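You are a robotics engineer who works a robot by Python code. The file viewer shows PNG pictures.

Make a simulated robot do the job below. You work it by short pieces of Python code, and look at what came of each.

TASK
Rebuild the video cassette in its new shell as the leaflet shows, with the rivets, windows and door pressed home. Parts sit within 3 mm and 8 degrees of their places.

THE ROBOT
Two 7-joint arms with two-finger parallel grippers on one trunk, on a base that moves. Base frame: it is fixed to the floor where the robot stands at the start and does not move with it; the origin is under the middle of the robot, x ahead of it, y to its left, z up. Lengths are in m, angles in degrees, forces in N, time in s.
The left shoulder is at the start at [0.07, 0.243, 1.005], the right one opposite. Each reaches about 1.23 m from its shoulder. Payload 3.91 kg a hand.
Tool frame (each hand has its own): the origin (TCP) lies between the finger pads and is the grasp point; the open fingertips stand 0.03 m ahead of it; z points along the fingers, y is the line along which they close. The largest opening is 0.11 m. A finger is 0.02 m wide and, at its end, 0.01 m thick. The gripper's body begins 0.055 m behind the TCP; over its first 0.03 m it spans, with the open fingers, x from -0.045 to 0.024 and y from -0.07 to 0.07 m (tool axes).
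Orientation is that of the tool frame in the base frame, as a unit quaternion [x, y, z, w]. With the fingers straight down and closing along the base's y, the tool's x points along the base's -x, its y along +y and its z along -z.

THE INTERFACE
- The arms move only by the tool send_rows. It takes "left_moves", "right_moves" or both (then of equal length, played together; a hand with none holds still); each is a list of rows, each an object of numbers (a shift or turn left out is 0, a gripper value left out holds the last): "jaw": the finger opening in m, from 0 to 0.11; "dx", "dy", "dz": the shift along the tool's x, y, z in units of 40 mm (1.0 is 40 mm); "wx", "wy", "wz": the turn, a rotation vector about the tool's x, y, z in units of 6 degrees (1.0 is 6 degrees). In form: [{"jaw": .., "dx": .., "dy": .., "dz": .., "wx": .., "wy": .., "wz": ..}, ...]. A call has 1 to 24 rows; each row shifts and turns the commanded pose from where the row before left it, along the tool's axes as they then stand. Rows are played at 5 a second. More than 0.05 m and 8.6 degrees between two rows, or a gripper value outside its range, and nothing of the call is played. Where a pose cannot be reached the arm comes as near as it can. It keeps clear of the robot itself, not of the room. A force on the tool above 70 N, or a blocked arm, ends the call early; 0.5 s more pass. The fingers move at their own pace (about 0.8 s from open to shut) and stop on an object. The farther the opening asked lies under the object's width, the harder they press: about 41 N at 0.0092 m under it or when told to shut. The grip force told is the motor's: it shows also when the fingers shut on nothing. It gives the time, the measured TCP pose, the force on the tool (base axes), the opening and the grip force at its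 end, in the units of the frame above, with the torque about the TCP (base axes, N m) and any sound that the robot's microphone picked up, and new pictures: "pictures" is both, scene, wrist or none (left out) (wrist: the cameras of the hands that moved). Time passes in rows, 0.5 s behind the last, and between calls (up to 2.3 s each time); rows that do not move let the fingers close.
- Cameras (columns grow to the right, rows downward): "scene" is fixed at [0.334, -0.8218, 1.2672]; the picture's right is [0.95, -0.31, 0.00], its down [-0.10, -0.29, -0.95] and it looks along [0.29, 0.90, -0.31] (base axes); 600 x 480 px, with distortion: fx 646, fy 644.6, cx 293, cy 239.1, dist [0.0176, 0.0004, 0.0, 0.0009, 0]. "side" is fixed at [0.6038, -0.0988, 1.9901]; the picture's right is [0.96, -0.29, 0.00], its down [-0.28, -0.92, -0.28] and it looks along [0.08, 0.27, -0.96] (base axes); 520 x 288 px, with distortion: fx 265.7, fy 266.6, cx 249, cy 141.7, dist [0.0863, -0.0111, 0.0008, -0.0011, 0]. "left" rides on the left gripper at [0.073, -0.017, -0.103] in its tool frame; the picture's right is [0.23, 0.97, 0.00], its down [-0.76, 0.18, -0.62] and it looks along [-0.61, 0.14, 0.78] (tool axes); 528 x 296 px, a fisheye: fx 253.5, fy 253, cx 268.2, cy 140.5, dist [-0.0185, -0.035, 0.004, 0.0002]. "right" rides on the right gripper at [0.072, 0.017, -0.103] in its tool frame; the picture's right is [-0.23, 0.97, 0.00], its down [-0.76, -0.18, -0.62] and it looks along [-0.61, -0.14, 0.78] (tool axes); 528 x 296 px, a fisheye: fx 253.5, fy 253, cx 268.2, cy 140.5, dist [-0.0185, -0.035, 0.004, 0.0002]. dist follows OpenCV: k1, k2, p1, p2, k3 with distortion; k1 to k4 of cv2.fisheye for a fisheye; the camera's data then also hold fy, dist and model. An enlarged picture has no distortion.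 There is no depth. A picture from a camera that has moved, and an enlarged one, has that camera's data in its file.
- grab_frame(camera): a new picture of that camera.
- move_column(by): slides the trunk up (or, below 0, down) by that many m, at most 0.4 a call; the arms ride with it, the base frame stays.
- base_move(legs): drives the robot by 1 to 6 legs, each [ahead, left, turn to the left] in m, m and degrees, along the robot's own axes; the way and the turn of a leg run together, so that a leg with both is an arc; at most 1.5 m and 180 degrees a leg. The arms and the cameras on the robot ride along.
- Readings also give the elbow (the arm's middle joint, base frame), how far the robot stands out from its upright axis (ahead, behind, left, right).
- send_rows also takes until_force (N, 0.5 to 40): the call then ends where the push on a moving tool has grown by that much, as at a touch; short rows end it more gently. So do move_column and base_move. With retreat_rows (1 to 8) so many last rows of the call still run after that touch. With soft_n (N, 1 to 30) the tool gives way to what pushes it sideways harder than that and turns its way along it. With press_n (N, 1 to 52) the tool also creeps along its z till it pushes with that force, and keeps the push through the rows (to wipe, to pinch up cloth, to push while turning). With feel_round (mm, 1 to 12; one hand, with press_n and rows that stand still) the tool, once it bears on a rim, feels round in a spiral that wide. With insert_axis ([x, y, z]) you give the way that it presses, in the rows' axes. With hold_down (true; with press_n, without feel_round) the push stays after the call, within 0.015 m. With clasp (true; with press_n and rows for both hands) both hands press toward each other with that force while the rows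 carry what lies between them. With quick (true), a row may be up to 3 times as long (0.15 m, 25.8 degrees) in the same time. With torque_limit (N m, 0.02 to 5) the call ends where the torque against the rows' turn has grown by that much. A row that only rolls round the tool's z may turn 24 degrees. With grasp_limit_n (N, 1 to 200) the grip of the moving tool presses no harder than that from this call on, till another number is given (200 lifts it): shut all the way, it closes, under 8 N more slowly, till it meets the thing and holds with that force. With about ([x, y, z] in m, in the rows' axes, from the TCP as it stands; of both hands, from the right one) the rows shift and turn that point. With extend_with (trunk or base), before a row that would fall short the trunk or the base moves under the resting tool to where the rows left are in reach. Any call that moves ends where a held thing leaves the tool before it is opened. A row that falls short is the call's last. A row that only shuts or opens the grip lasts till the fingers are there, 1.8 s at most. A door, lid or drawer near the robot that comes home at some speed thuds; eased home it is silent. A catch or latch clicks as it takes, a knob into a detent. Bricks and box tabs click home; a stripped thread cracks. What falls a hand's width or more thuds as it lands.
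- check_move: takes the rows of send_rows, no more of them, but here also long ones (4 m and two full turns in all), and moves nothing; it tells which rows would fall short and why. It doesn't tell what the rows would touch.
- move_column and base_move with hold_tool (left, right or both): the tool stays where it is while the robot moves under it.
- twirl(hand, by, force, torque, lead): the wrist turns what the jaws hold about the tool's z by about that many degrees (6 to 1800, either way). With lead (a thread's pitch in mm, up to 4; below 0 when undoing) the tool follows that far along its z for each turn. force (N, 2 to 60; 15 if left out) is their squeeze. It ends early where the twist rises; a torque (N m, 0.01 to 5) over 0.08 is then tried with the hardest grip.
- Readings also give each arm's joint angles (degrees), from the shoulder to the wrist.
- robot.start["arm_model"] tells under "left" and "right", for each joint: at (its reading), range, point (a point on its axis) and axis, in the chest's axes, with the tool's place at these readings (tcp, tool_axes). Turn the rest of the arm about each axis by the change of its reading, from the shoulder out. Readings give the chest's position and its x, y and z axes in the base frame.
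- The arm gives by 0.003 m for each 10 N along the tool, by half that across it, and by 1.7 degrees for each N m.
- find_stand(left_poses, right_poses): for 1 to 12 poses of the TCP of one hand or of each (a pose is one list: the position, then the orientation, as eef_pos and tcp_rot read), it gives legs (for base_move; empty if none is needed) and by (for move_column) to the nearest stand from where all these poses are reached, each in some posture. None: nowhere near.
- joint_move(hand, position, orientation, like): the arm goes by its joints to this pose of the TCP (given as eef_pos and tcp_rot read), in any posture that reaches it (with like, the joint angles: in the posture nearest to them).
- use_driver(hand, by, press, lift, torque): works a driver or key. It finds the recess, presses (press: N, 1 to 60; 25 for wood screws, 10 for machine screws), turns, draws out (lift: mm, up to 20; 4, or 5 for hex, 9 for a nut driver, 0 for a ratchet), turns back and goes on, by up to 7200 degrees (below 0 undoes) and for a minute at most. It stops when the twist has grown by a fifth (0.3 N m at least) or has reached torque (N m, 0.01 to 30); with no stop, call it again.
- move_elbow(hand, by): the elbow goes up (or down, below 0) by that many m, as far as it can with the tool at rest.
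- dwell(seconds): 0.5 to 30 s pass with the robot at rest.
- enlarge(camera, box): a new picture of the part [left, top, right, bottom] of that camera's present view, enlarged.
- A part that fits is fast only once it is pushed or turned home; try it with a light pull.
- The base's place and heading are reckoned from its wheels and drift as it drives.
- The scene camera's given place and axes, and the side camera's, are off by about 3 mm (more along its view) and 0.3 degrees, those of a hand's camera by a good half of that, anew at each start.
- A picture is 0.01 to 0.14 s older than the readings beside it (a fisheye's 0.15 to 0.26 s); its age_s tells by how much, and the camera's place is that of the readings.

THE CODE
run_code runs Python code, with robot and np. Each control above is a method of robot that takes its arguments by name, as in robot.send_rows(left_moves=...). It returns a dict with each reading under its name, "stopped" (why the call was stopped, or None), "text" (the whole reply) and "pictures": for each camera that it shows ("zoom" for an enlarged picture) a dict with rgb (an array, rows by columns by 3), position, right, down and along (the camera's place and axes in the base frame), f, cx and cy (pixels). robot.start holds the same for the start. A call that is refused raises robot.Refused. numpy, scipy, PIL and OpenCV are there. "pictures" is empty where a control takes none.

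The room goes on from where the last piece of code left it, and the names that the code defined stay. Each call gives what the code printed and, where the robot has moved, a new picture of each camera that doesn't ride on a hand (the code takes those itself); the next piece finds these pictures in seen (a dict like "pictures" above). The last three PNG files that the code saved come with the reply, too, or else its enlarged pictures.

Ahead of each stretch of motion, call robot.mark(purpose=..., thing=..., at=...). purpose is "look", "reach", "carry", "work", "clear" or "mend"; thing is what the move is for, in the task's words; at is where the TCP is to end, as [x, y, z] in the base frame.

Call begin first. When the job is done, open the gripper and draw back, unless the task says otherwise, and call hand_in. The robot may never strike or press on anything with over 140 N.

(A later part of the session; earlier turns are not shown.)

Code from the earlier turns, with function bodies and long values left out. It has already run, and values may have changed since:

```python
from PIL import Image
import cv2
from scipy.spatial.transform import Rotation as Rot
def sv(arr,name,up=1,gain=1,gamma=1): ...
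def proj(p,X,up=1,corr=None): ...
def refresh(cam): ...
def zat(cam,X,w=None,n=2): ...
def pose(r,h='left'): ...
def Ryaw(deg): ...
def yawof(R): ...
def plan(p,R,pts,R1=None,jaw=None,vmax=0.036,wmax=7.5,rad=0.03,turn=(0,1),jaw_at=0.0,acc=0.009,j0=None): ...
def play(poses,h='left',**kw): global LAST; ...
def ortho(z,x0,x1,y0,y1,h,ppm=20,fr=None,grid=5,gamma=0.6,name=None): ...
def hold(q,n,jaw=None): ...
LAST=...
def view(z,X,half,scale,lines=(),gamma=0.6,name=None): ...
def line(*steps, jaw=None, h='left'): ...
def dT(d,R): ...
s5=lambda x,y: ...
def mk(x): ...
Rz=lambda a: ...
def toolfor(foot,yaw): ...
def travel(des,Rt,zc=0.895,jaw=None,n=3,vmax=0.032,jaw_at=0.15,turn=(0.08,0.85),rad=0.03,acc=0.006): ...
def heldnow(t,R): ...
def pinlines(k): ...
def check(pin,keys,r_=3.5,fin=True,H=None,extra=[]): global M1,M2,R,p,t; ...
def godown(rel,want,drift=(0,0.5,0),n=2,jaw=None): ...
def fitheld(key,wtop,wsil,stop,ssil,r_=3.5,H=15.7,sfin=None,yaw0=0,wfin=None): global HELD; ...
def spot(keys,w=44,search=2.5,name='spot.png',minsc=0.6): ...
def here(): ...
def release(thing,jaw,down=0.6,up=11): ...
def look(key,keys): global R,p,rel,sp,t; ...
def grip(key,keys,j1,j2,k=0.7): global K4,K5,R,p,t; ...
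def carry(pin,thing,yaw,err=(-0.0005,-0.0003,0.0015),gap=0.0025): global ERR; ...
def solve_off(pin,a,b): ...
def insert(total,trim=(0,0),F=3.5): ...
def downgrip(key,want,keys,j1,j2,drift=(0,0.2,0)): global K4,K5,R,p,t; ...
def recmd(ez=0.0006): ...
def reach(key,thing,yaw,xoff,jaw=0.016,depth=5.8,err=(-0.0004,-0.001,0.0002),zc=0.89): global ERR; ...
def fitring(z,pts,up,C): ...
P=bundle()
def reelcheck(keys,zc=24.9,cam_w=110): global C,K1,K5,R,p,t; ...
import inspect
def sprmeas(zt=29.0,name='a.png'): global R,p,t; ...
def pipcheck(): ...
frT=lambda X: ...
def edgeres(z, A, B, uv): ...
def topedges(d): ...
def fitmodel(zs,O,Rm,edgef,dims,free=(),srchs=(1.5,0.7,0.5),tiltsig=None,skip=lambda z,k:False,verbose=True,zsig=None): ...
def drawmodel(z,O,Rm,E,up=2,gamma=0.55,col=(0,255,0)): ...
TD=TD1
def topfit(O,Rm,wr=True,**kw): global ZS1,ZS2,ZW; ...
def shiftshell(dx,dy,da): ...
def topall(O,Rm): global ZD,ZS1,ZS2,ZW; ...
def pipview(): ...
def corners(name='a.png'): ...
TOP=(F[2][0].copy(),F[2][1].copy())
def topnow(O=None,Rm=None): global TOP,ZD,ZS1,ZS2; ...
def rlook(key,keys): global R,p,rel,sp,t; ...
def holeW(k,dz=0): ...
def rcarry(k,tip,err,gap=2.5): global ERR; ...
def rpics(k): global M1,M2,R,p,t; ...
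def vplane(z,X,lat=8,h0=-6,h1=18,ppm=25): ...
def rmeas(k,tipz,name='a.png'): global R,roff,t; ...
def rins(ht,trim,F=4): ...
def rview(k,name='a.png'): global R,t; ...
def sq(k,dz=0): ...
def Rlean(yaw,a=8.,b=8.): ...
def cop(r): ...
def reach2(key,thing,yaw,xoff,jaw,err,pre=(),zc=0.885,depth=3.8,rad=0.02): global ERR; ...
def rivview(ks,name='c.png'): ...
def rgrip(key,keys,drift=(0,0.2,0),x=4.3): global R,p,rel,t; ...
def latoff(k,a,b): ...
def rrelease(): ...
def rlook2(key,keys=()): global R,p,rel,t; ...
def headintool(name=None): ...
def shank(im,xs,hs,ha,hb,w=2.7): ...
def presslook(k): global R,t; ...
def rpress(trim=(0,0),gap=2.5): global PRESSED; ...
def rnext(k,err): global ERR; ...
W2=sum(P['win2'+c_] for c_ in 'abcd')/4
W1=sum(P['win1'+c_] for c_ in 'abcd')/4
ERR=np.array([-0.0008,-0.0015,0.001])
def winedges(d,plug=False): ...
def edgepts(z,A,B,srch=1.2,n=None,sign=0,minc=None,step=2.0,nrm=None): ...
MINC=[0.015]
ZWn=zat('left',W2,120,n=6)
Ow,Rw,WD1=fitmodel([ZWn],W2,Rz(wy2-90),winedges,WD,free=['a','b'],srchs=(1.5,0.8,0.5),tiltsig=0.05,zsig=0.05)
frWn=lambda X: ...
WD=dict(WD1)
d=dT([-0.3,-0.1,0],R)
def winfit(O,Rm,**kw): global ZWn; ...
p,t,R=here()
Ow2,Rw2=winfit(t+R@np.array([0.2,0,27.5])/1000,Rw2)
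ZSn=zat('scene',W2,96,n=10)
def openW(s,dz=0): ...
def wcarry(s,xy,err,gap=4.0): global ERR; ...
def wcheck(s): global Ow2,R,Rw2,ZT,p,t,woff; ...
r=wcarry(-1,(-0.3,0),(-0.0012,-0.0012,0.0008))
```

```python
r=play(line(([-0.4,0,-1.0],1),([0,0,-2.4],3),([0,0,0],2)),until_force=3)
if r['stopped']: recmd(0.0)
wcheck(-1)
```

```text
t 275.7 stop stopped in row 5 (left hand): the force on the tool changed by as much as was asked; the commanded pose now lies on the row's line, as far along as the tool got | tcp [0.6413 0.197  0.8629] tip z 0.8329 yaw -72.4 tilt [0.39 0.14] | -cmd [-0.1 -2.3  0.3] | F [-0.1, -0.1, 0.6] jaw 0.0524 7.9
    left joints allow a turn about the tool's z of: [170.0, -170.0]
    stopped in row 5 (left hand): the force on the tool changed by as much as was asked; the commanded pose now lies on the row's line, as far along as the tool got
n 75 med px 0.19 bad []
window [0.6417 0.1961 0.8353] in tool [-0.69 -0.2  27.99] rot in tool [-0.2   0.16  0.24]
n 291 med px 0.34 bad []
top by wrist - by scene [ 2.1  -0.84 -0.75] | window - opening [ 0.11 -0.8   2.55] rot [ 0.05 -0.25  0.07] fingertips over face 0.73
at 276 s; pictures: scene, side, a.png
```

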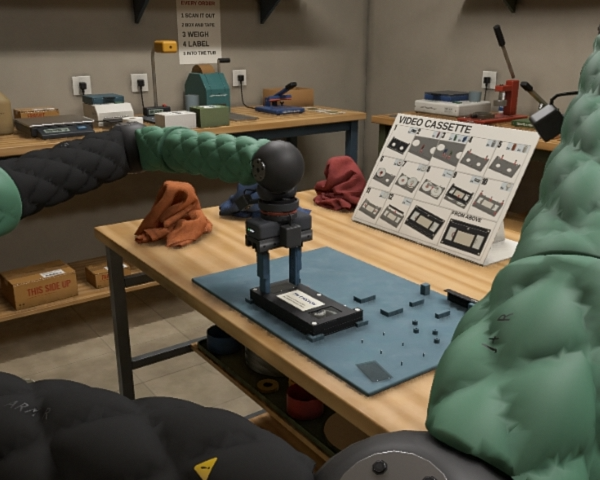

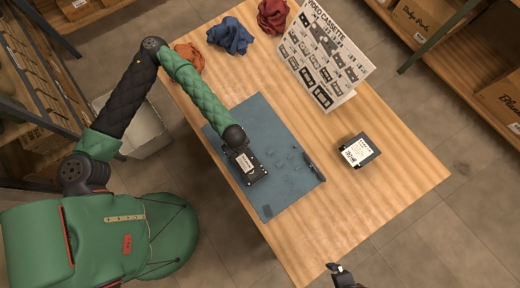

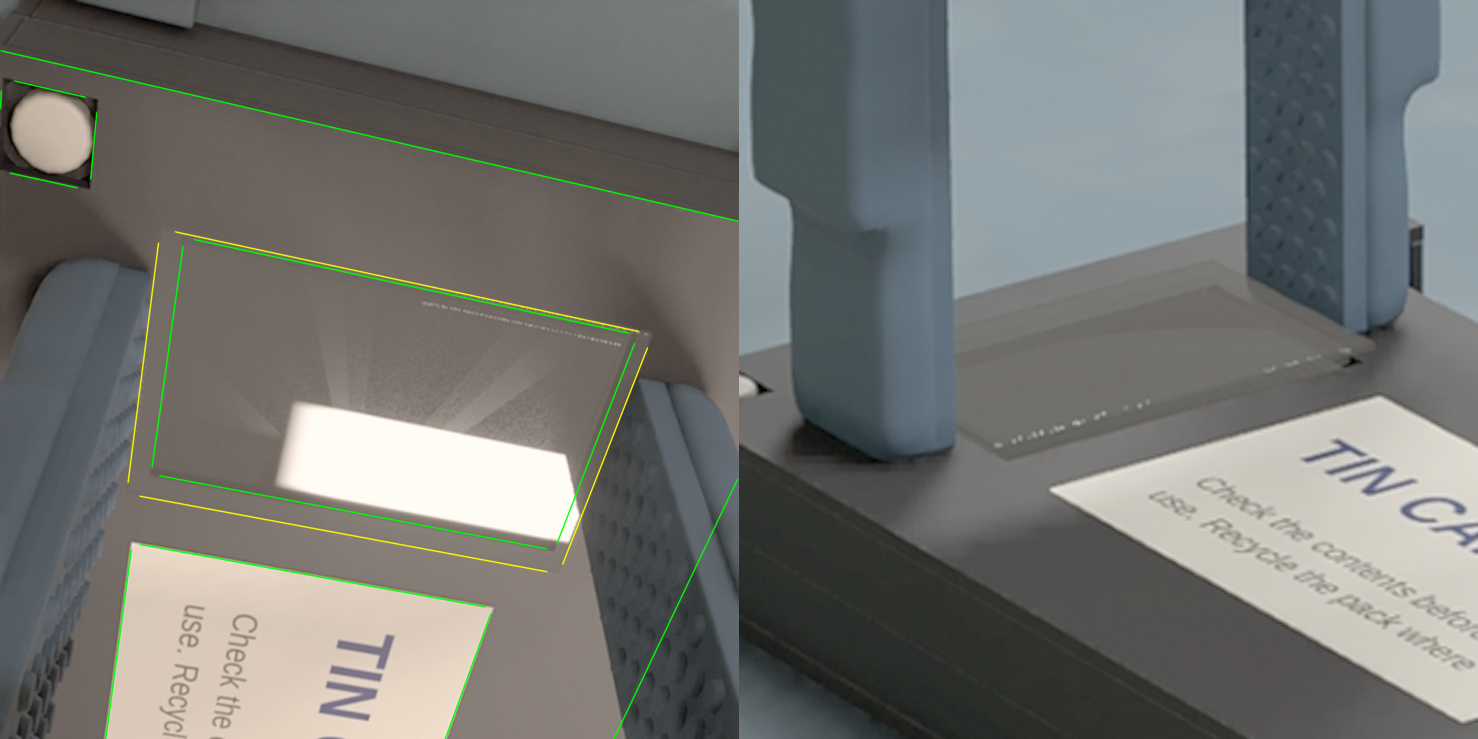

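```python
r=play(line(([0,0.7,0.1],1),([0,0,-0.9],2),([0,0,0],1)),until_force=3)
if r['stopped']: recmd(0.0)
wcheck(-1)
```

```text
t 276.7 stop None | tcp [0.6412 0.197  0.863 ] tip z 0.8330 yaw -72.4 tilt [0.39 0.14] | -cmd [-0.9 -2.5  0.9] | F [0.5, 0.0, 0.7] jaw 0.0524 8.0
    left joints allow a turn about the tool's z of: [170.0, -170.0]
n 75 med px 0.27 bad []
window [0.6416 0.1962 0.8354] in tool [-0.68 -0.22 27.95] rot in tool [-0.17  0.21  0.28]
n 297 med px 0.35 bad []
top by wrist - by scene [ 2.01 -0.85 -0.77] | window - opening [ 0.09 -0.83  2.65] rot [ 0.15 -0.21  0.13] fingertips over face 0.79
at 277 s; pictures: scene, side, a.png
```

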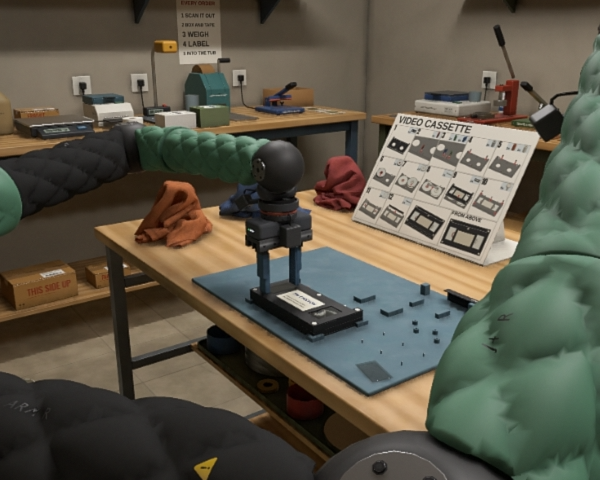

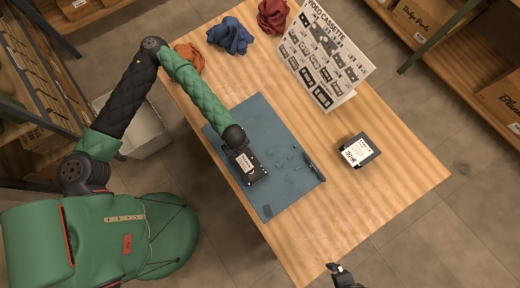

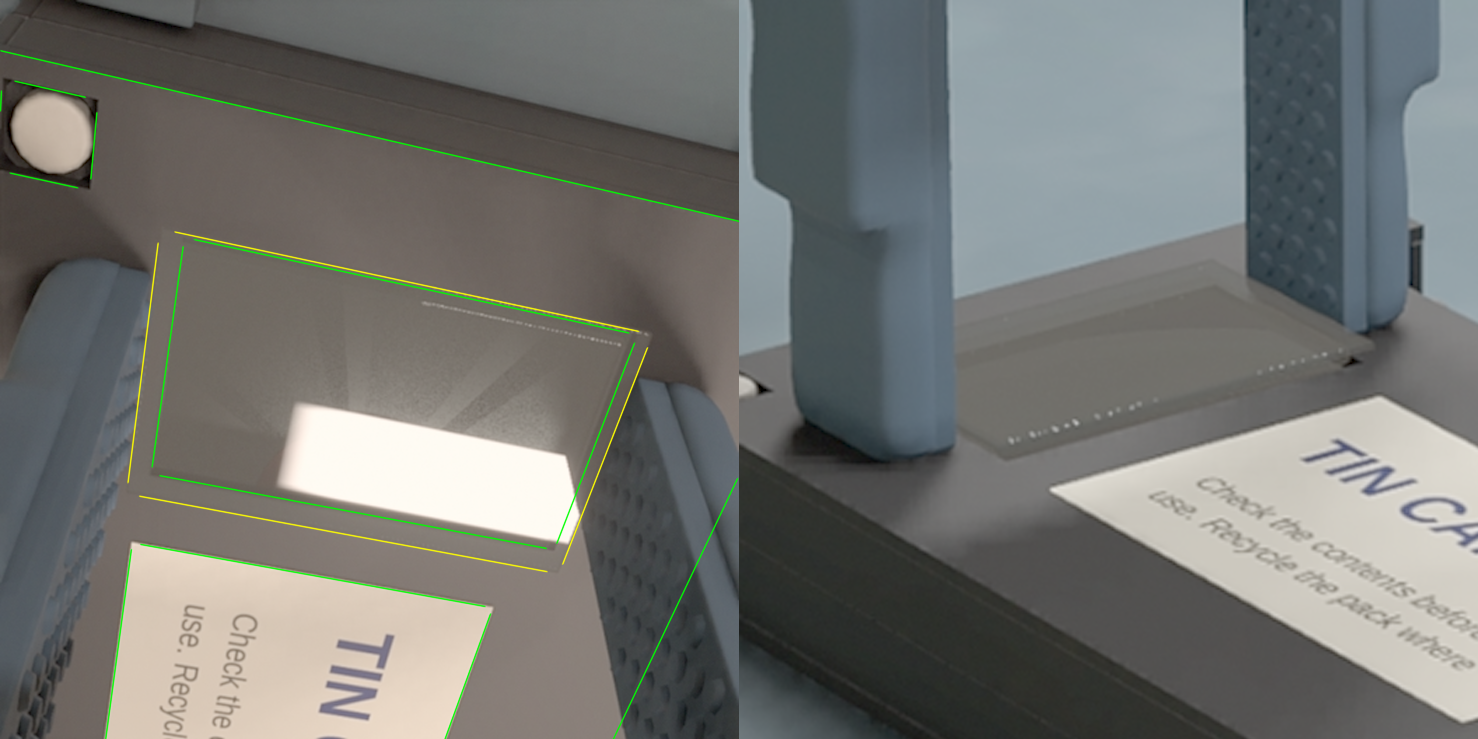

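```python
topnow()
zs=zat('scene',openW(-1),96,n=12)
fr=lambda X:TOP[0]+np.array(X,float)@TOP[1].T/1000
def rectT(cx,cy,a,b,h): return fr([[cx-a,cy-b,h],[cx+a,cy-b,h],[cx+a,cy+b,h],[cx-a,cy+b,h],[cx-a,cy-b,h]])
MINC[0]=0.012
ZWn=zat('left',openW(-1),120,n=8)
C0=fr([-64.05+16,-4.9+26,2])
a=view(zs,C0,45,7,gamma=0.5); b=view(zs,C0,45,7,[(rectT(-64.05+0.1,-4.9-0.8,16.45,26.45,2.6),(255,255,0)),(rectT(-64.05,-4.9,14.95,24.9,0),(0,255,0))],gamma=0.5)
Image.fromarray(np.hstack([a,b])).save('a.png')
a=ortho(ZWn,-85,-43,-36,26,0,ppm=16,fr=fr,grid=5,gamma=1); a=np.clip((a.astype(float)-35)*3.5,0,255).astype(np.uint8); Image.fromarray(a).save('b.png')
```

```text
n 1279 med px 0.11 bad [('s', 'wiL', 1.3)]
top S [ 0.13 -0.27 22.13] rot [ 0.01 -0.01  0.1 ]
at 277 s; pictures: a.png, b.png
```

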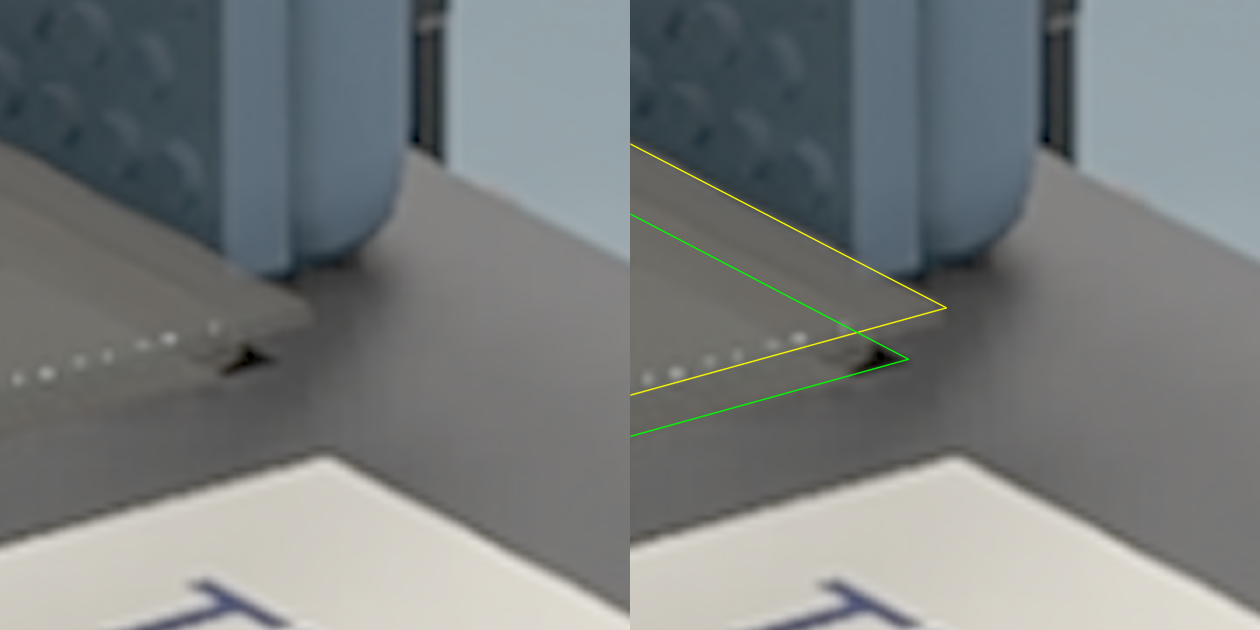

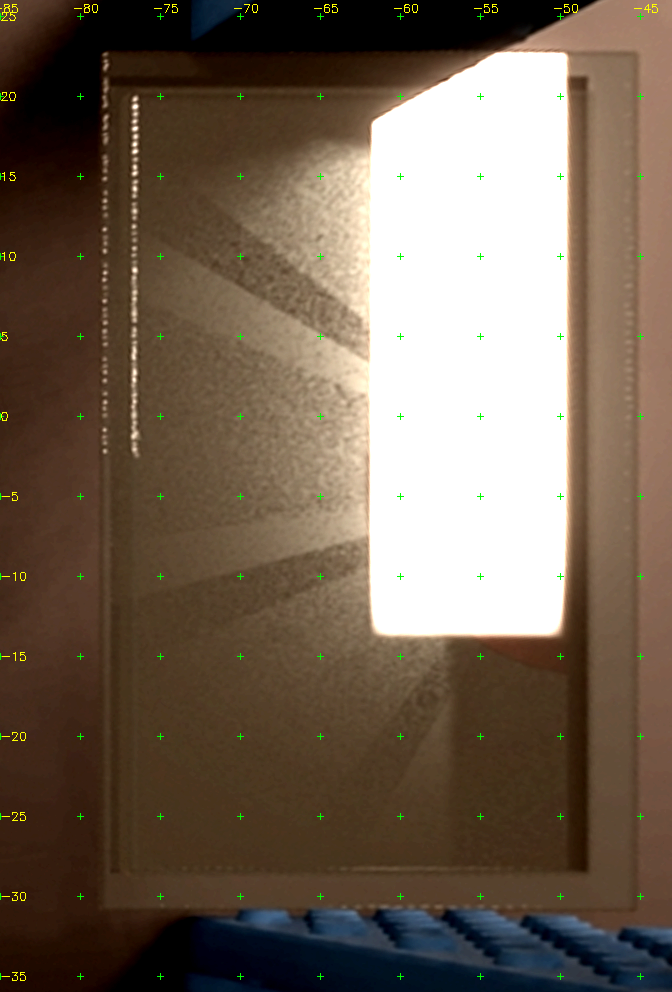

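```python
r=play(line(([0,0.6,0.6],1),([0,0,-1.4],2),([0,0,0],1)),until_force=3)
if r['stopped']: recmd(0.0)
wcheck(-1)
```

```text
t 277.9 stop stopped in row 3 (left hand): the force on the tool changed by as much as was asked; the commanded pose now lies on the row's line, as far along as the tool got | tcp [0.6398 0.1974 0.8627] tip z 0.8327 yaw -72.2 tilt [0.36 0.3 ] | -cmd [-2.8 -2.2  1.4] | F [0.5, 1.1, 0.4] jaw 0.0524 7.6
    left joints allow a turn about the tool's z of: [160.0, -170.0]
    stopped in row 3 (left hand): the force on the tool changed by as much as was asked; the commanded pose now lies on the row's line, as far along as the tool got
n 67 med px 0.14 bad []
window [0.6411 0.1966 0.8348] in tool [-0.61 -0.21 27.94] rot in tool [-0.27 -0.05  0.07]
n 303 med px 0.32 bad [('l', 'labf', -1.1)]
top by wrist - by scene [ 0.69  0.18 -1.49] | window - opening [ 0.42 -0.42  2.58] rot [-0.02 -0.53 -0.04] fingertips over face 0.72
at 278 s; pictures: scene, side, a.png
```

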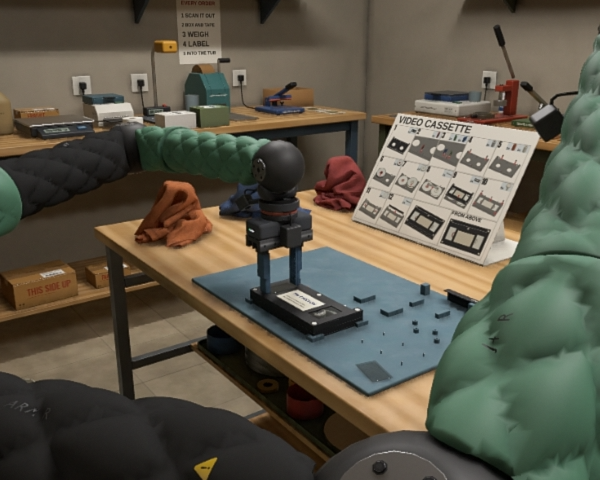

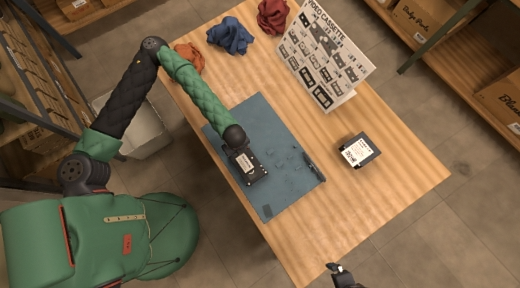

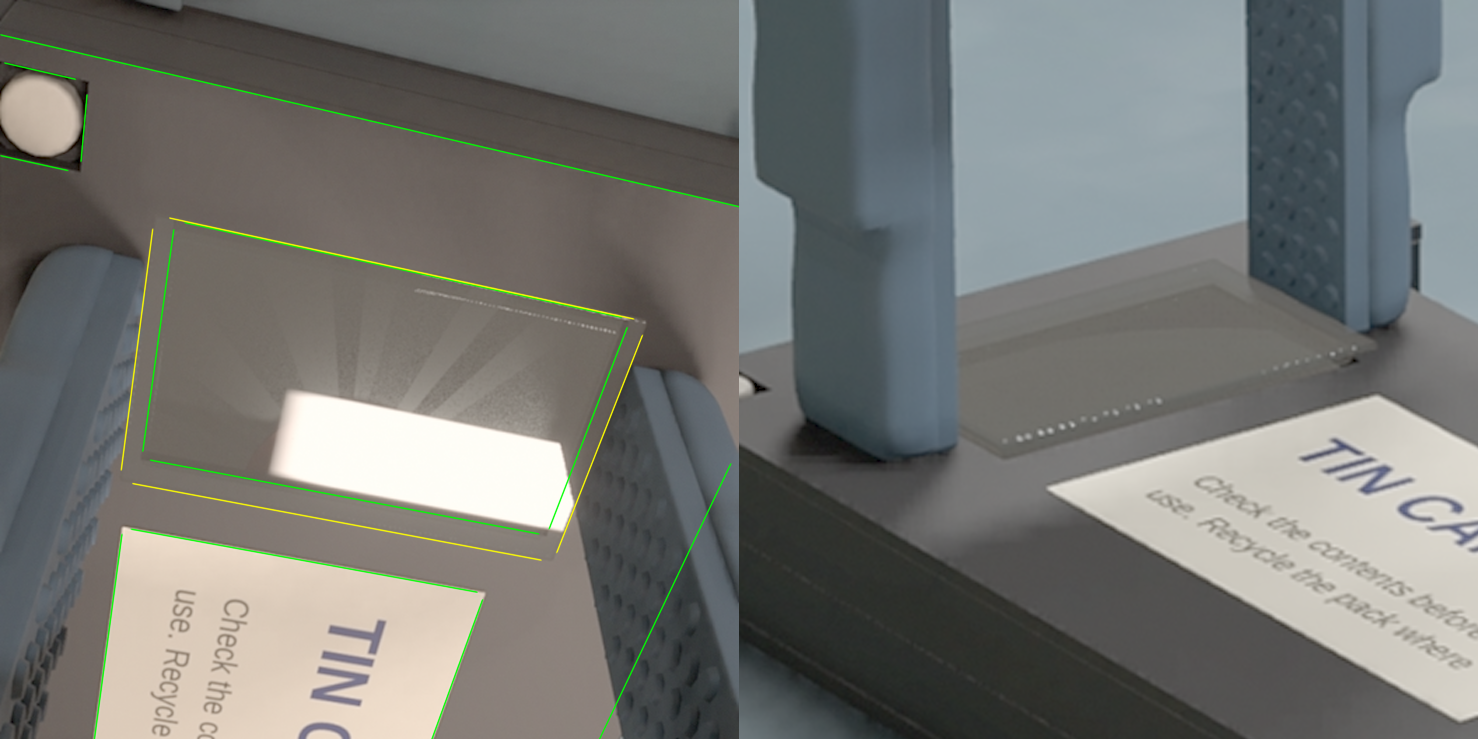

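```python
robot.mark(purpose='work',thing='window',at=list(pose(LAST)[0]+[0,0,0.0005]))
r=play(line(([0,0,0.6],1,0.058),([0,0,0.2],2,0.058),([0,0,4.5],2,0.058)))
p,t,R=here(); refresh('scene'); refresh('side')
def winseat(s):
    topnow(); fr=lambda X:TOP[0]+np.array(X,float)@TOP[1].T/1000
    zs=zat('scene',openW(s),96,n=12); zd=zat('side',openW(s),84,n=8); MINC[0]=0.012
    rectT=lambda cx,cy,a,b,h: fr([[cx-a,cy-b,h],[cx+a,cy-b,h],[cx+a,cy+b,h],[cx-a,cy+b,h],[cx-a,cy-b,h]])
    a=view(zs,openW(s),125,2.8,gamma=0.5); b=view(zs,openW(s),125,2.8,[(rectT(s*64.05,-4.9,16.45,26.45,0.6),(255,255,0))],gamma=0.5)
    Image.fromarray(np.hstack([a,b])).save('a.png')
winseat(-1)
```

```text
t 279.4 stop None | tcp [0.6413 0.1978 0.8684] tip z 0.8384 yaw -72.3 tilt [0.3  0.21] | -cmd [-1.3 -1.8  0.4] | F [0.3, -0.4, 0.3] jaw 0.0574 0.0
    left joints allow a turn about the tool's z of: [170.0, -170.0]
n 1302 med px 0.11 bad [('s', 'wfL', -1.3)]
top S [-0.2   0.   22.09] rot [0.   0.01 0.09]
at 279 s; pictures: scene, side, a.png
```

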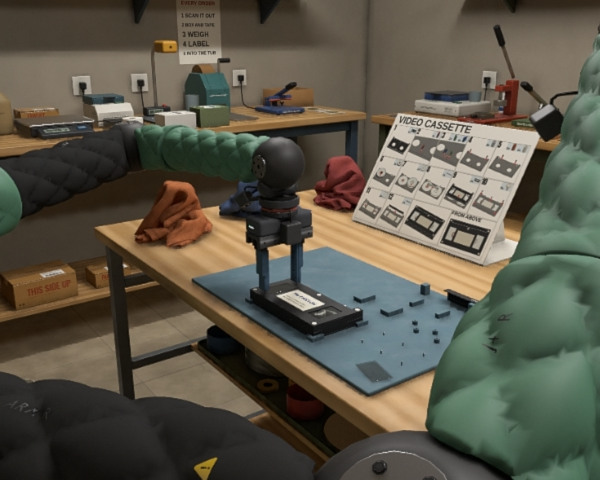

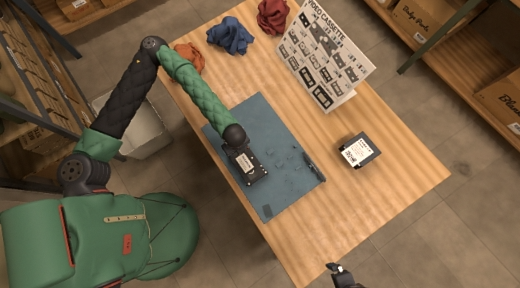

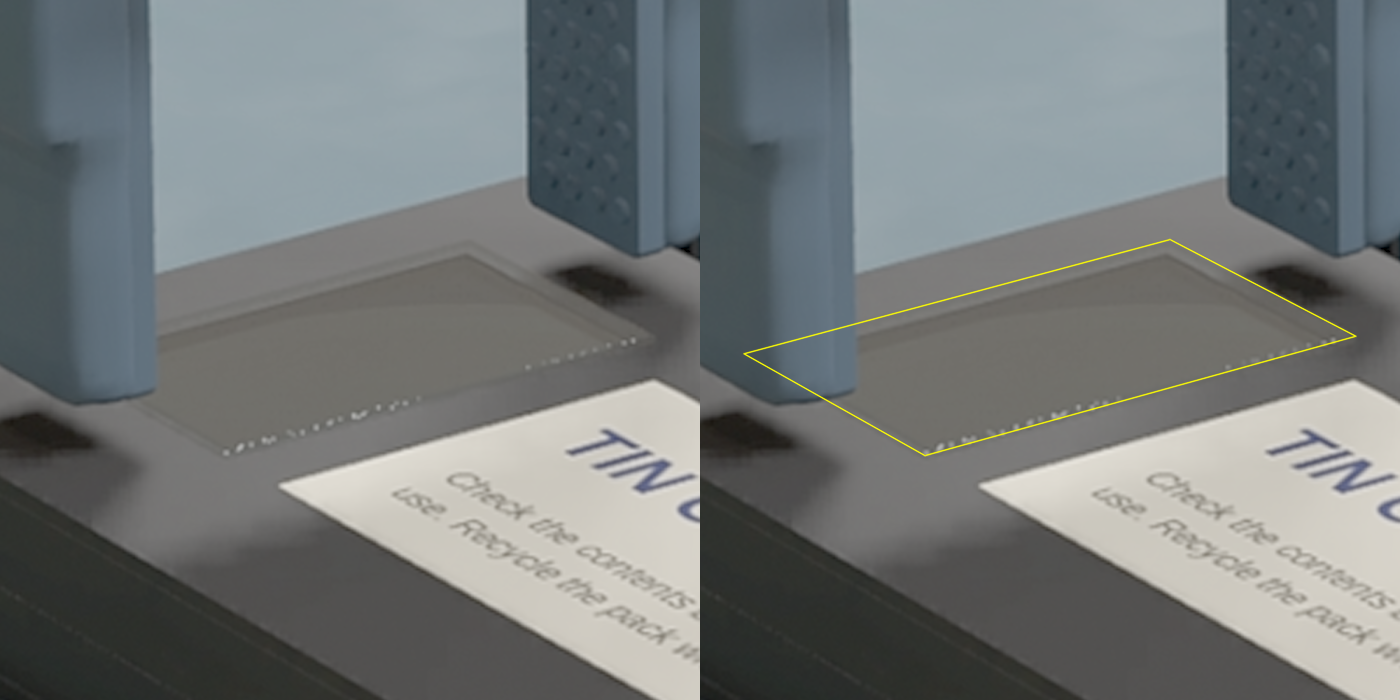

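```python
r=play(line(([0,0,0],1,0.016),([0,0,-5],2),([0,0,-14],7)),until_force=28); cop(r)
if r['stopped']: recmd(0.001)
PRESSED=not r['stopped']; ok='snap' in r['text']; print(ok)
```

```text
t 284.7 stop stopped in row 10 (left hand): the force on the tool changed by as much as was asked; the commanded pose now lies on the row's line, as far along as the tool got | tcp [0.6413 0.1973 0.8634] tip z 0.8334 yaw -72.4 tilt [0.2  0.28] | -cmd [-1.3 -2.3 14.4] | F [1.2, 0.1, 5.1] jaw 0.0159 0.0
    left joints allow a turn about the tool's z of: [160.0, -170.0]
    heard: snap
    stopped in row 10 (left hand): the force on the tool changed by as much as was asked; the commanded pose now lies on the row's line, as far along as the tool got
centre of pressure in tool -0.4 -7.6
True
at 285 s; pictures: scene, side
```

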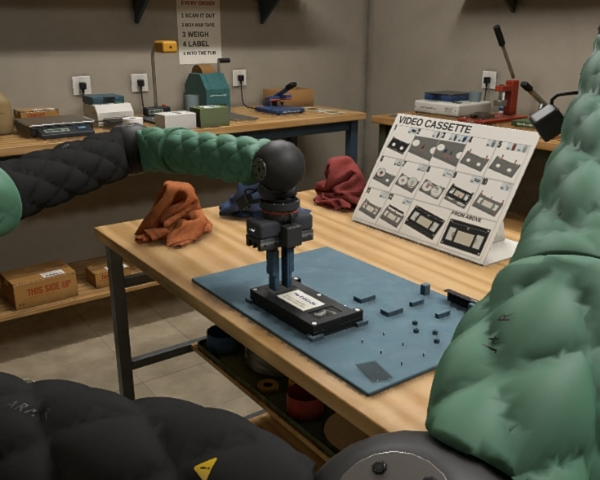

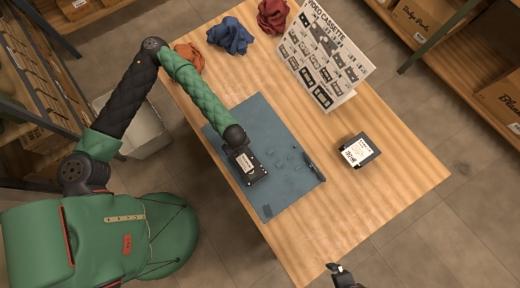

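```python
e_=P['win1a']+P['win1b']-P['win1c']-P['win1d']; wy1=np.degrees(np.arctan2(e_[1],e_[0])); print(wy1)
ERR=np.array([-0.001,-0.0012,0.001])
des=np.r_[W1[:2],0.808+0.0298+0.007]; e=des-ERR
robot.mark(purpose='reach',thing='window',at=list(des-[0,0,0.006]))
ps=line(([0,0,3],1)); c0=ps[-1][0]
q=plan(c0,ps[-1][1],[[c0[0],c0[1],0.884],[e[0],e[1],0.884],e],Ryaw(wy1-90),jaw=0.063,jaw_at=0.1,vmax=0.032,acc=0.006,rad=0.018,turn=(0.06,0.87))
r=play(ps+q+hold(q[-1],3))
p,t,R=here(); MINC[0]=0.015
Ow,Rw=winfit(W1,Rz(wy1-90),tiltsig=0.1); sv(ZWn['rgb'],'b.png',1.4,gamma=0.7)
refresh('scene');refresh('side'); winseat(-1)
```

```text
93.21889748096532
t 289.6 stop None | tcp [ 0.6908 -0.0871  0.8431] tip z 0.8131 yaw 3.3 tilt [0.33 0.35] | -cmd [-2.6 -0.9 -0.7] | F [0.2, -0.9, -0.1] jaw 0.0628 0.0
    left joints allow a turn about the tool's z of: [250.0, -120.0]
n 76 med px 0.22 bad []
window [ 0.691  -0.0866  0.8108] in tool [-0.27  0.1  31.94] rot in tool [-0.41  0.31 -0.17]
n 1017 med px 0.13 bad [('s', 'wiL', 1.2), ('s', 'wnL', -2.2), ('s', 'wiL', 1.3), ('s', 'earR', -1.8), ('s', 'labn', -1.4)]
top S [-0.17  0.12 22.07] rot [ 0.01  0.01 -0.16]
at 290 s; pictures: scene, side, b.png, a.png
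```

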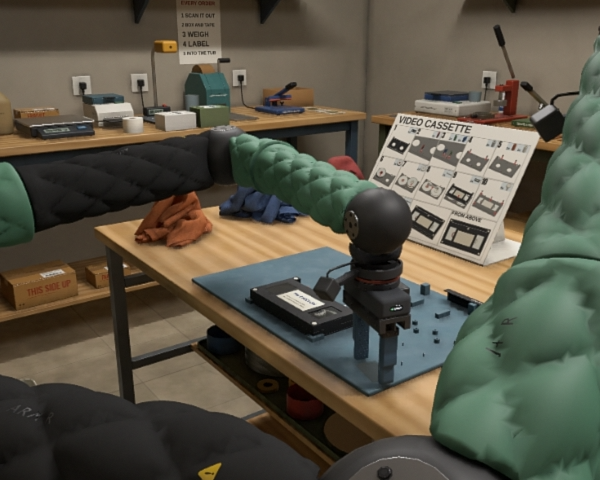

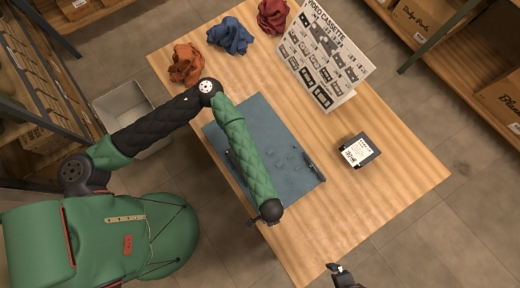

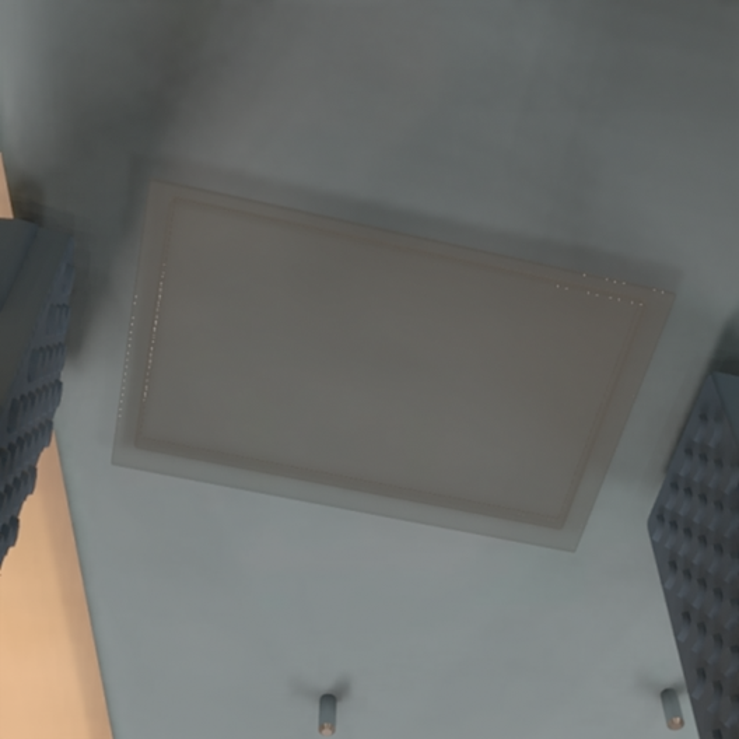

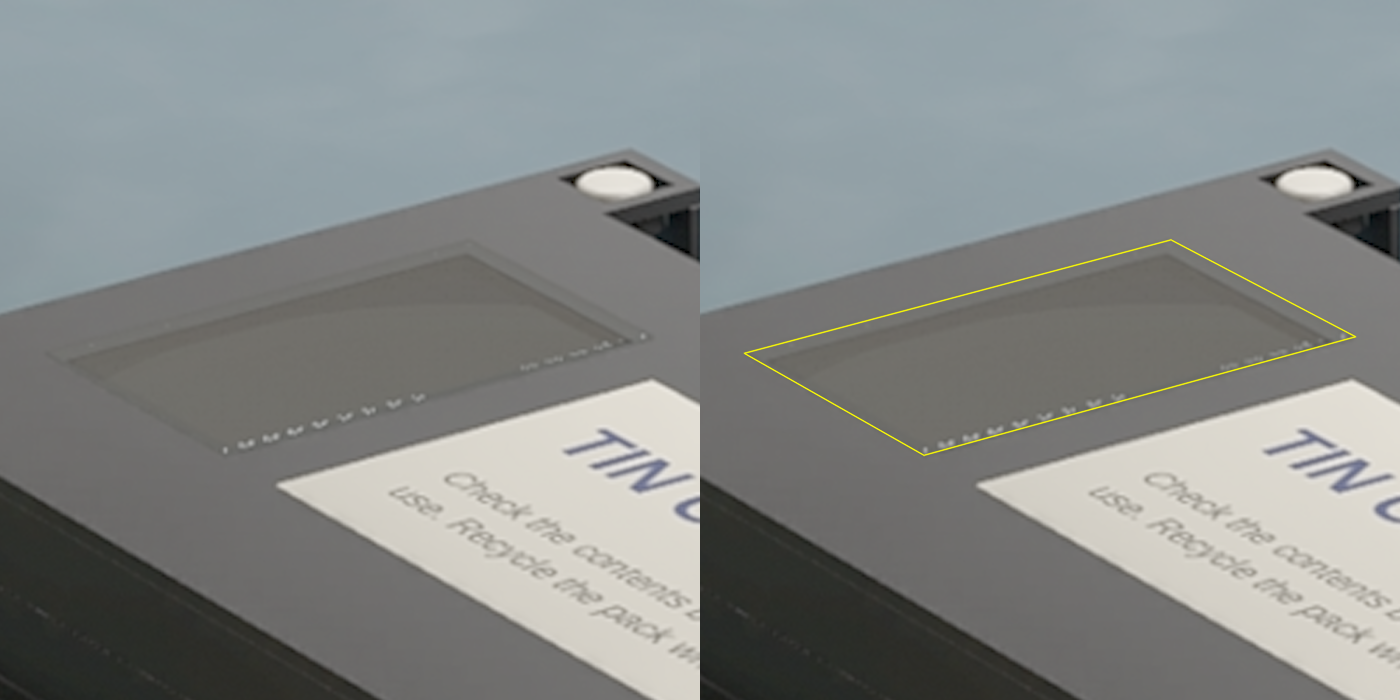

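```python
r=play(line(([0,0,-2.4],1,0.058),([0,0,-1.7],2),([0,0,0],1)),until_force=2.5)
if r['stopped']: recmd(0.0005)
p,t,R=here(); Ow2,Rw2=winfit(Ow,Rw,tiltsig=0.1); zt=(R.T@(Ow2-t))[2]*1000
dz=-np.clip(zt-28.1,0,1.5) if zt>28.6 else 0
r=play(line(*([([0,0,dz],1)] if dz else []),([0,0,0],2,0.04)),grasp_limit_n=10)
p,t,R=here(); Ow2,Rw2=winfit(t+R@np.array([0,0,28])/1000,Rw2,tiltsig=0.5); sv(ZWn['rgb'],'b.png',1.4,gamma=0.7)
ZSn=zat('scene',W1,96,n=6); view(ZSn,W1,170,2.2,gamma=0.6,name='a.png')
```

```text
t 291.1 stop None | tcp [ 0.6913 -0.0872  0.8387] tip z 0.8087 yaw 3.2 tilt [0.33 0.58] | -cmd [-2.1 -1.  -1. ] | F [-0.9, 0.6, -0.4] jaw 0.0599 0.0
    left joints allow a turn about the tool's z of: [250.0, -120.0]
n 75 med px 0.22 bad []
window [ 0.6917 -0.0873  0.8105] in tool [ 0.06 -0.38 28.44] rot in tool [-0.59  0.2  -0.2 ]
t 292.3 stop None | tcp [ 0.6911 -0.0874  0.8391] tip z 0.8091 yaw 3.2 tilt [0.34 0.12] | -cmd [-2.3 -1.2 -0.6] | F [-0.2, -0.8, 0.2] jaw 0.0526 7.2
    left joints allow a turn about the tool's z of: [250.0, -120.0]
n 75 med px 0.18 bad []
window [ 0.6929 -0.0873  0.8104] in tool [-0.74 -0.15 28.7 ] rot in tool [-0.2   0.37 -0.2 ]
at 292 s; pictures: scene, side, b.png, a.png
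```

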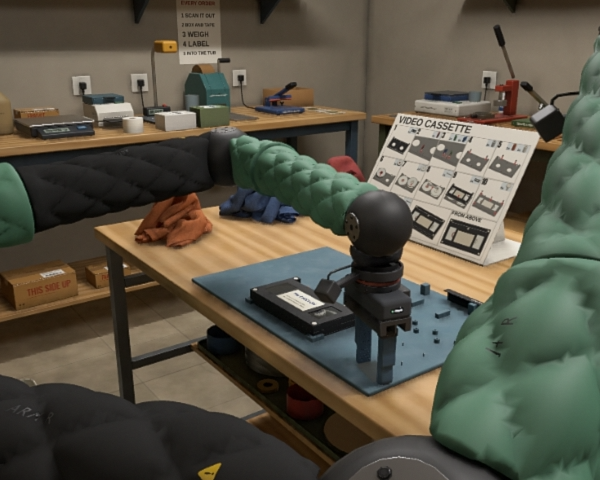

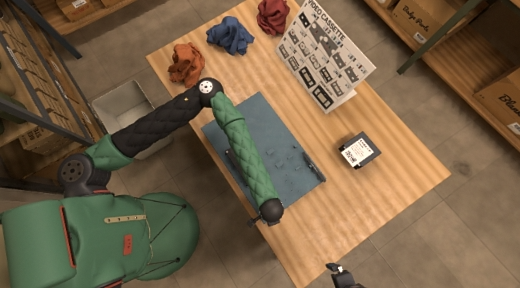

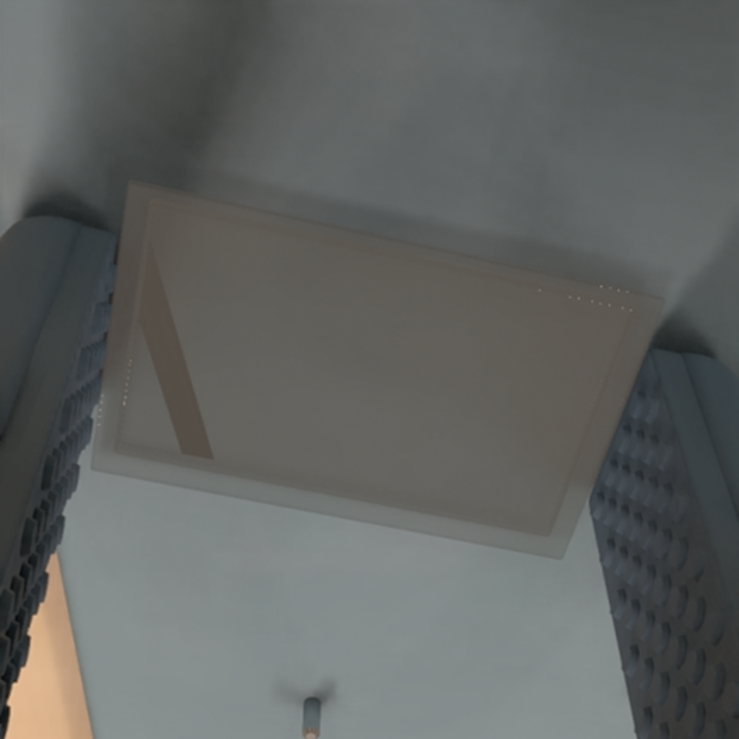

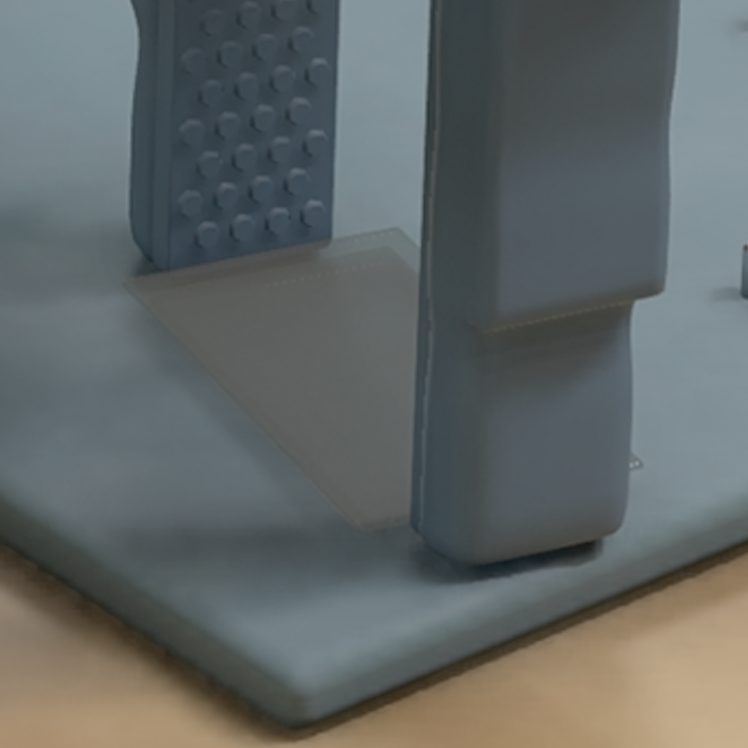

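```python
r=wcarry(1,(-0.7,-0.15),(-0.002,-0.0015,-0.0003),gap=4.5)
exec(inspect.getsource(wcheck).replace('[-0.3,0,28.0]','[-0.7,-0.15,28.7]').replace('(55,-5,110)','(-45,-5,110)'))
refresh('scene');refresh('side'); topnow()
wcheck(1)
```

```text
t 296.2 stop None | tcp [0.6786 0.0761 0.8691] tip z 0.8391 yaw -72.7 tilt [0.14 0.18] | -cmd [-3.  -1.4  1.5] | F [-0.7, -0.2, -0.3] jaw 0.0526 6.8
    left joints allow a turn about the tool's z of: [170.0, -170.0]
n 1051 med px 0.12 bad [('s', 'wiL', 1.3), ('s', 'wnL', -2.1), ('s', 'wiL', 1.3)]
top S [-0.07  0.03 22.13] rot [ 0.02 -0.   -0.15]
n 67 med px 0.64 bad [('l', 'n', -2.0)]
window [0.6787 0.077  0.8427] in tool [ 1.38 -0.87 26.27] rot in tool [-0.41 -1.51 -0.24]
n 237 med px 0.11 bad []
top by wrist - by scene [ 0.28 -0.4  -0.06] | window - opening [-2.61 -0.56 10.13] rot [-0.06 -1.7  -0.37] fingertips over face 6.61
at 296 s; pictures: scene, side, a.png
```

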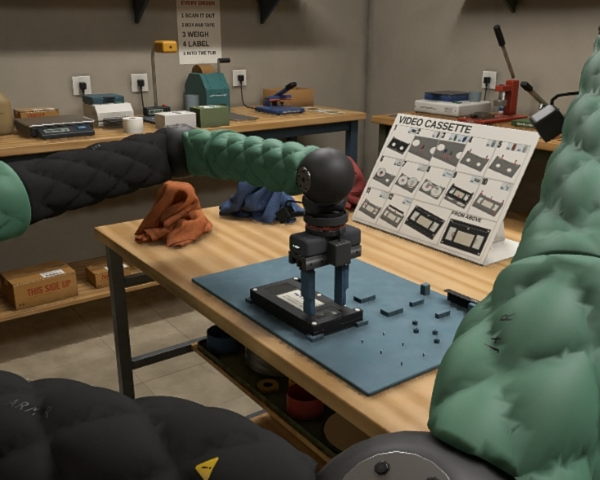

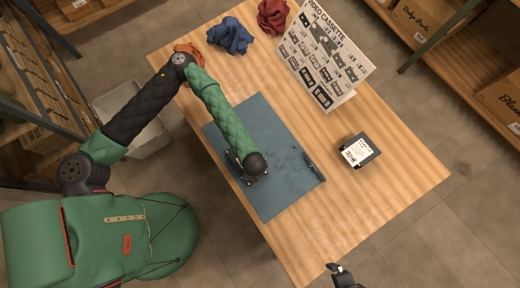

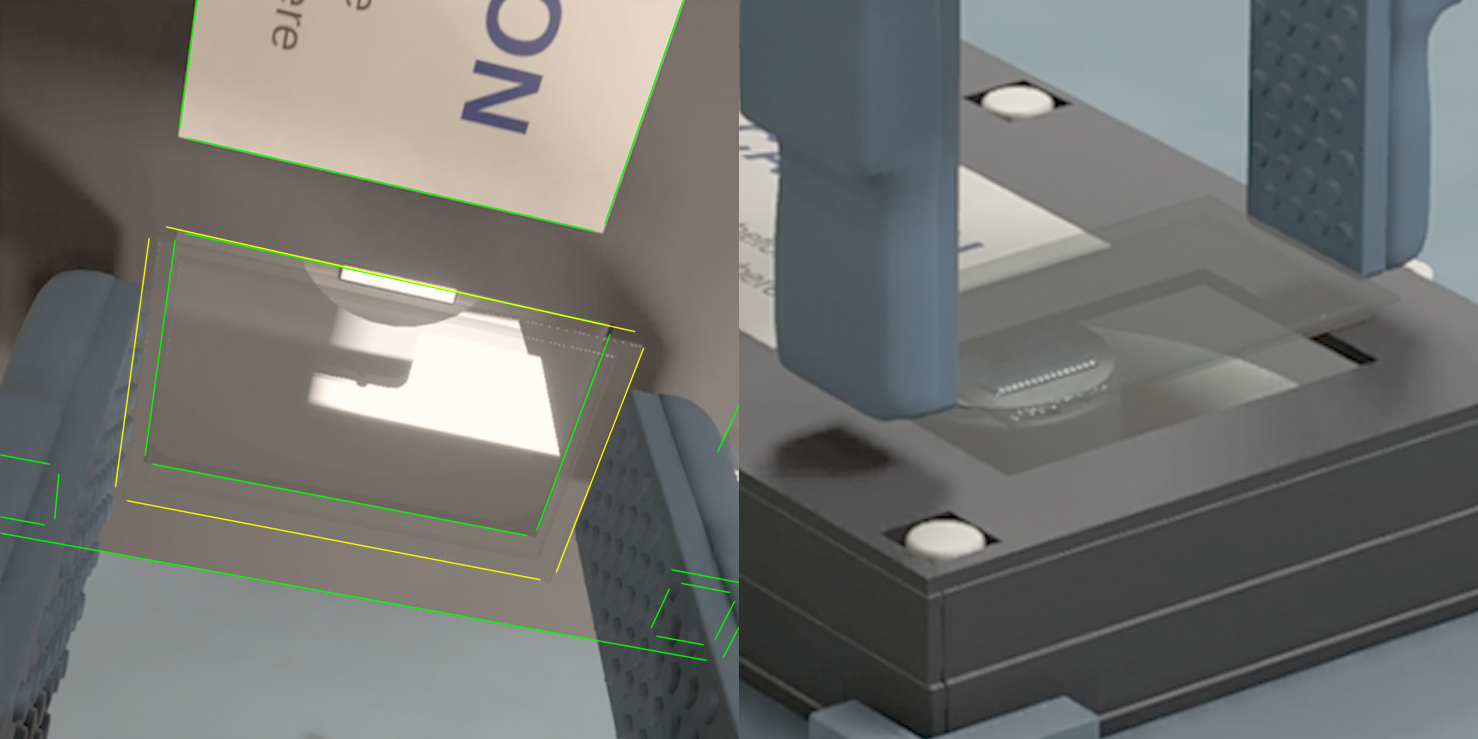

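```python
def wcheck2(s,h=(-0.74,-0.15,28.7),yw=-0.2):
    global p,t,R,woff
    p,t,R=here(); Ow2=t+R@np.array(h)/1000; Rw2=R@np.diag([-1.,1,-1])@Rz(yw)
    fr=lambda X:TOP[0]+TOP[1]@np.array(X,float)/1000
    ZT=[zat('left',fr([s*64+a,b,0]),w) for a,b,w in ((0,-5,130),(25,-25,90),(25,20,90),(-20,-40,90),(-20,35,90),(-45,-5,110))]
    MINC[0]=0.04; nm='L' if s<0 else 'R'
    Ot,Rt_,_=fitmodel(ZT,*TOP,topedges,TD,srchs=(2,1,0.5),tiltsig=0.15,skip=lambda z,k:k in('wi'+nm,'wo'+nm,'wn'+nm,'wf'+nm) or k.startswith('q'))
    woff=Rt_.T@(Ow2-Ot)*1000-[s*64.05,-4.9,0]
    print('window - opening',woff.round(2),'rot',np.degrees(Rot.from_matrix(Rt_.T@Rw2).as_rotvec()).round(2),'fingertips over face',round((Rt_.T@(t+R[:,2]*0.0298-Ot))[2]*1000,2))
    im=drawmodel(ZT[0],Ot,Rt_,{},up=1.4,gamma=0.55)
    for sx in(-1,1):
        for sy in(-1,1):
            u=proj(ZT[0],Ow2+Rw2@np.array([sx*16.45,sy*26.45,0])/1000,1.4)[0]; cv2.circle(im,tuple(np.round(u).astype(int)),5,(255,255,0),1)
    refresh('scene'); zs=zat('scene',openW(s),96,n=6); b=view(zs,openW(s),150,im.shape[0]/300,gamma=0.5)
    Image.fromarray(np.hstack([im,cv2.resize(b,im.shape[:2])])).save('a.png')
wcheck2(1)
```

```text
n 239 med px 0.11 bad []
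window - opening [-0.48  0.17  7.71] rot [ 0.36 -0.19 -0.32] fingertips over face 6.61
at 296 s; pictures: a.png
```

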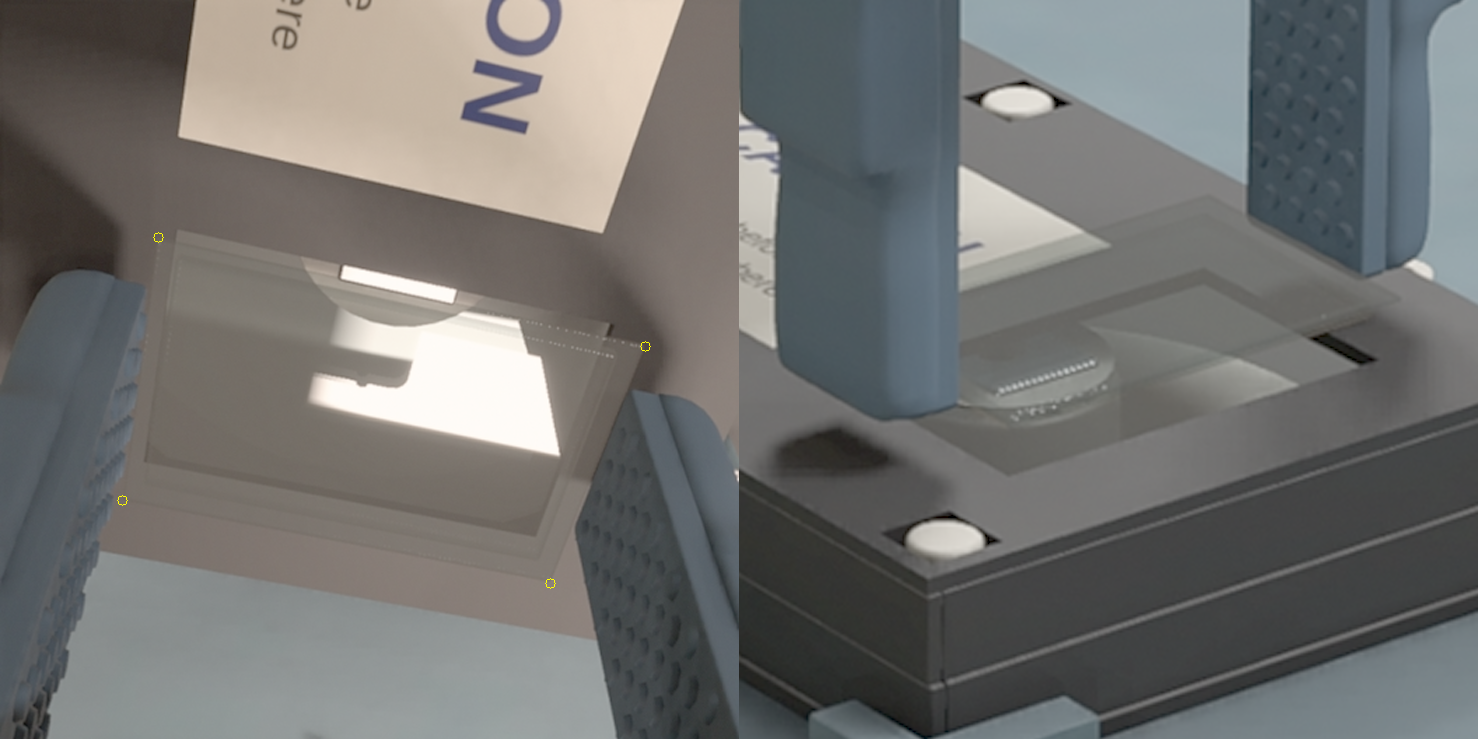

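```python
r=play(line(([0.4,-0.15,-2.5],1),([0,0,-2.0],1),([0,0,-2.6],3),([0,0,0],1)),until_force=3)
if r['stopped']: recmd(0.001)
wcheck2(1)
```

```text
t 297.8 stop stopped in row 5 (left hand): the force on the tool changed by as much as was asked; the commanded pose now lies on the row's line, as far along as the tool got | tcp [0.68   0.0764 0.8628] tip z 0.8328 yaw -72.7 tilt [0.14 0.18] | -cmd [-1.6 -0.7  2.3] | F [0.8, 0.3, 2.3] jaw 0.0526 6.9
    left joints allow a turn about the tool's z of: [170.0, -170.0]
    stopped in row 5 (left hand): the force on the tool changed by as much as was asked; the commanded pose now lies on the row's line, as far along as the tool got
n 227 med px 0.08 bad []
window - opening [-0.05 -0.13  1.97] rot [ 0.26 -0.19 -0.32] fingertips over face 0.87
at 298 s; pictures: scene, side, a.png
```

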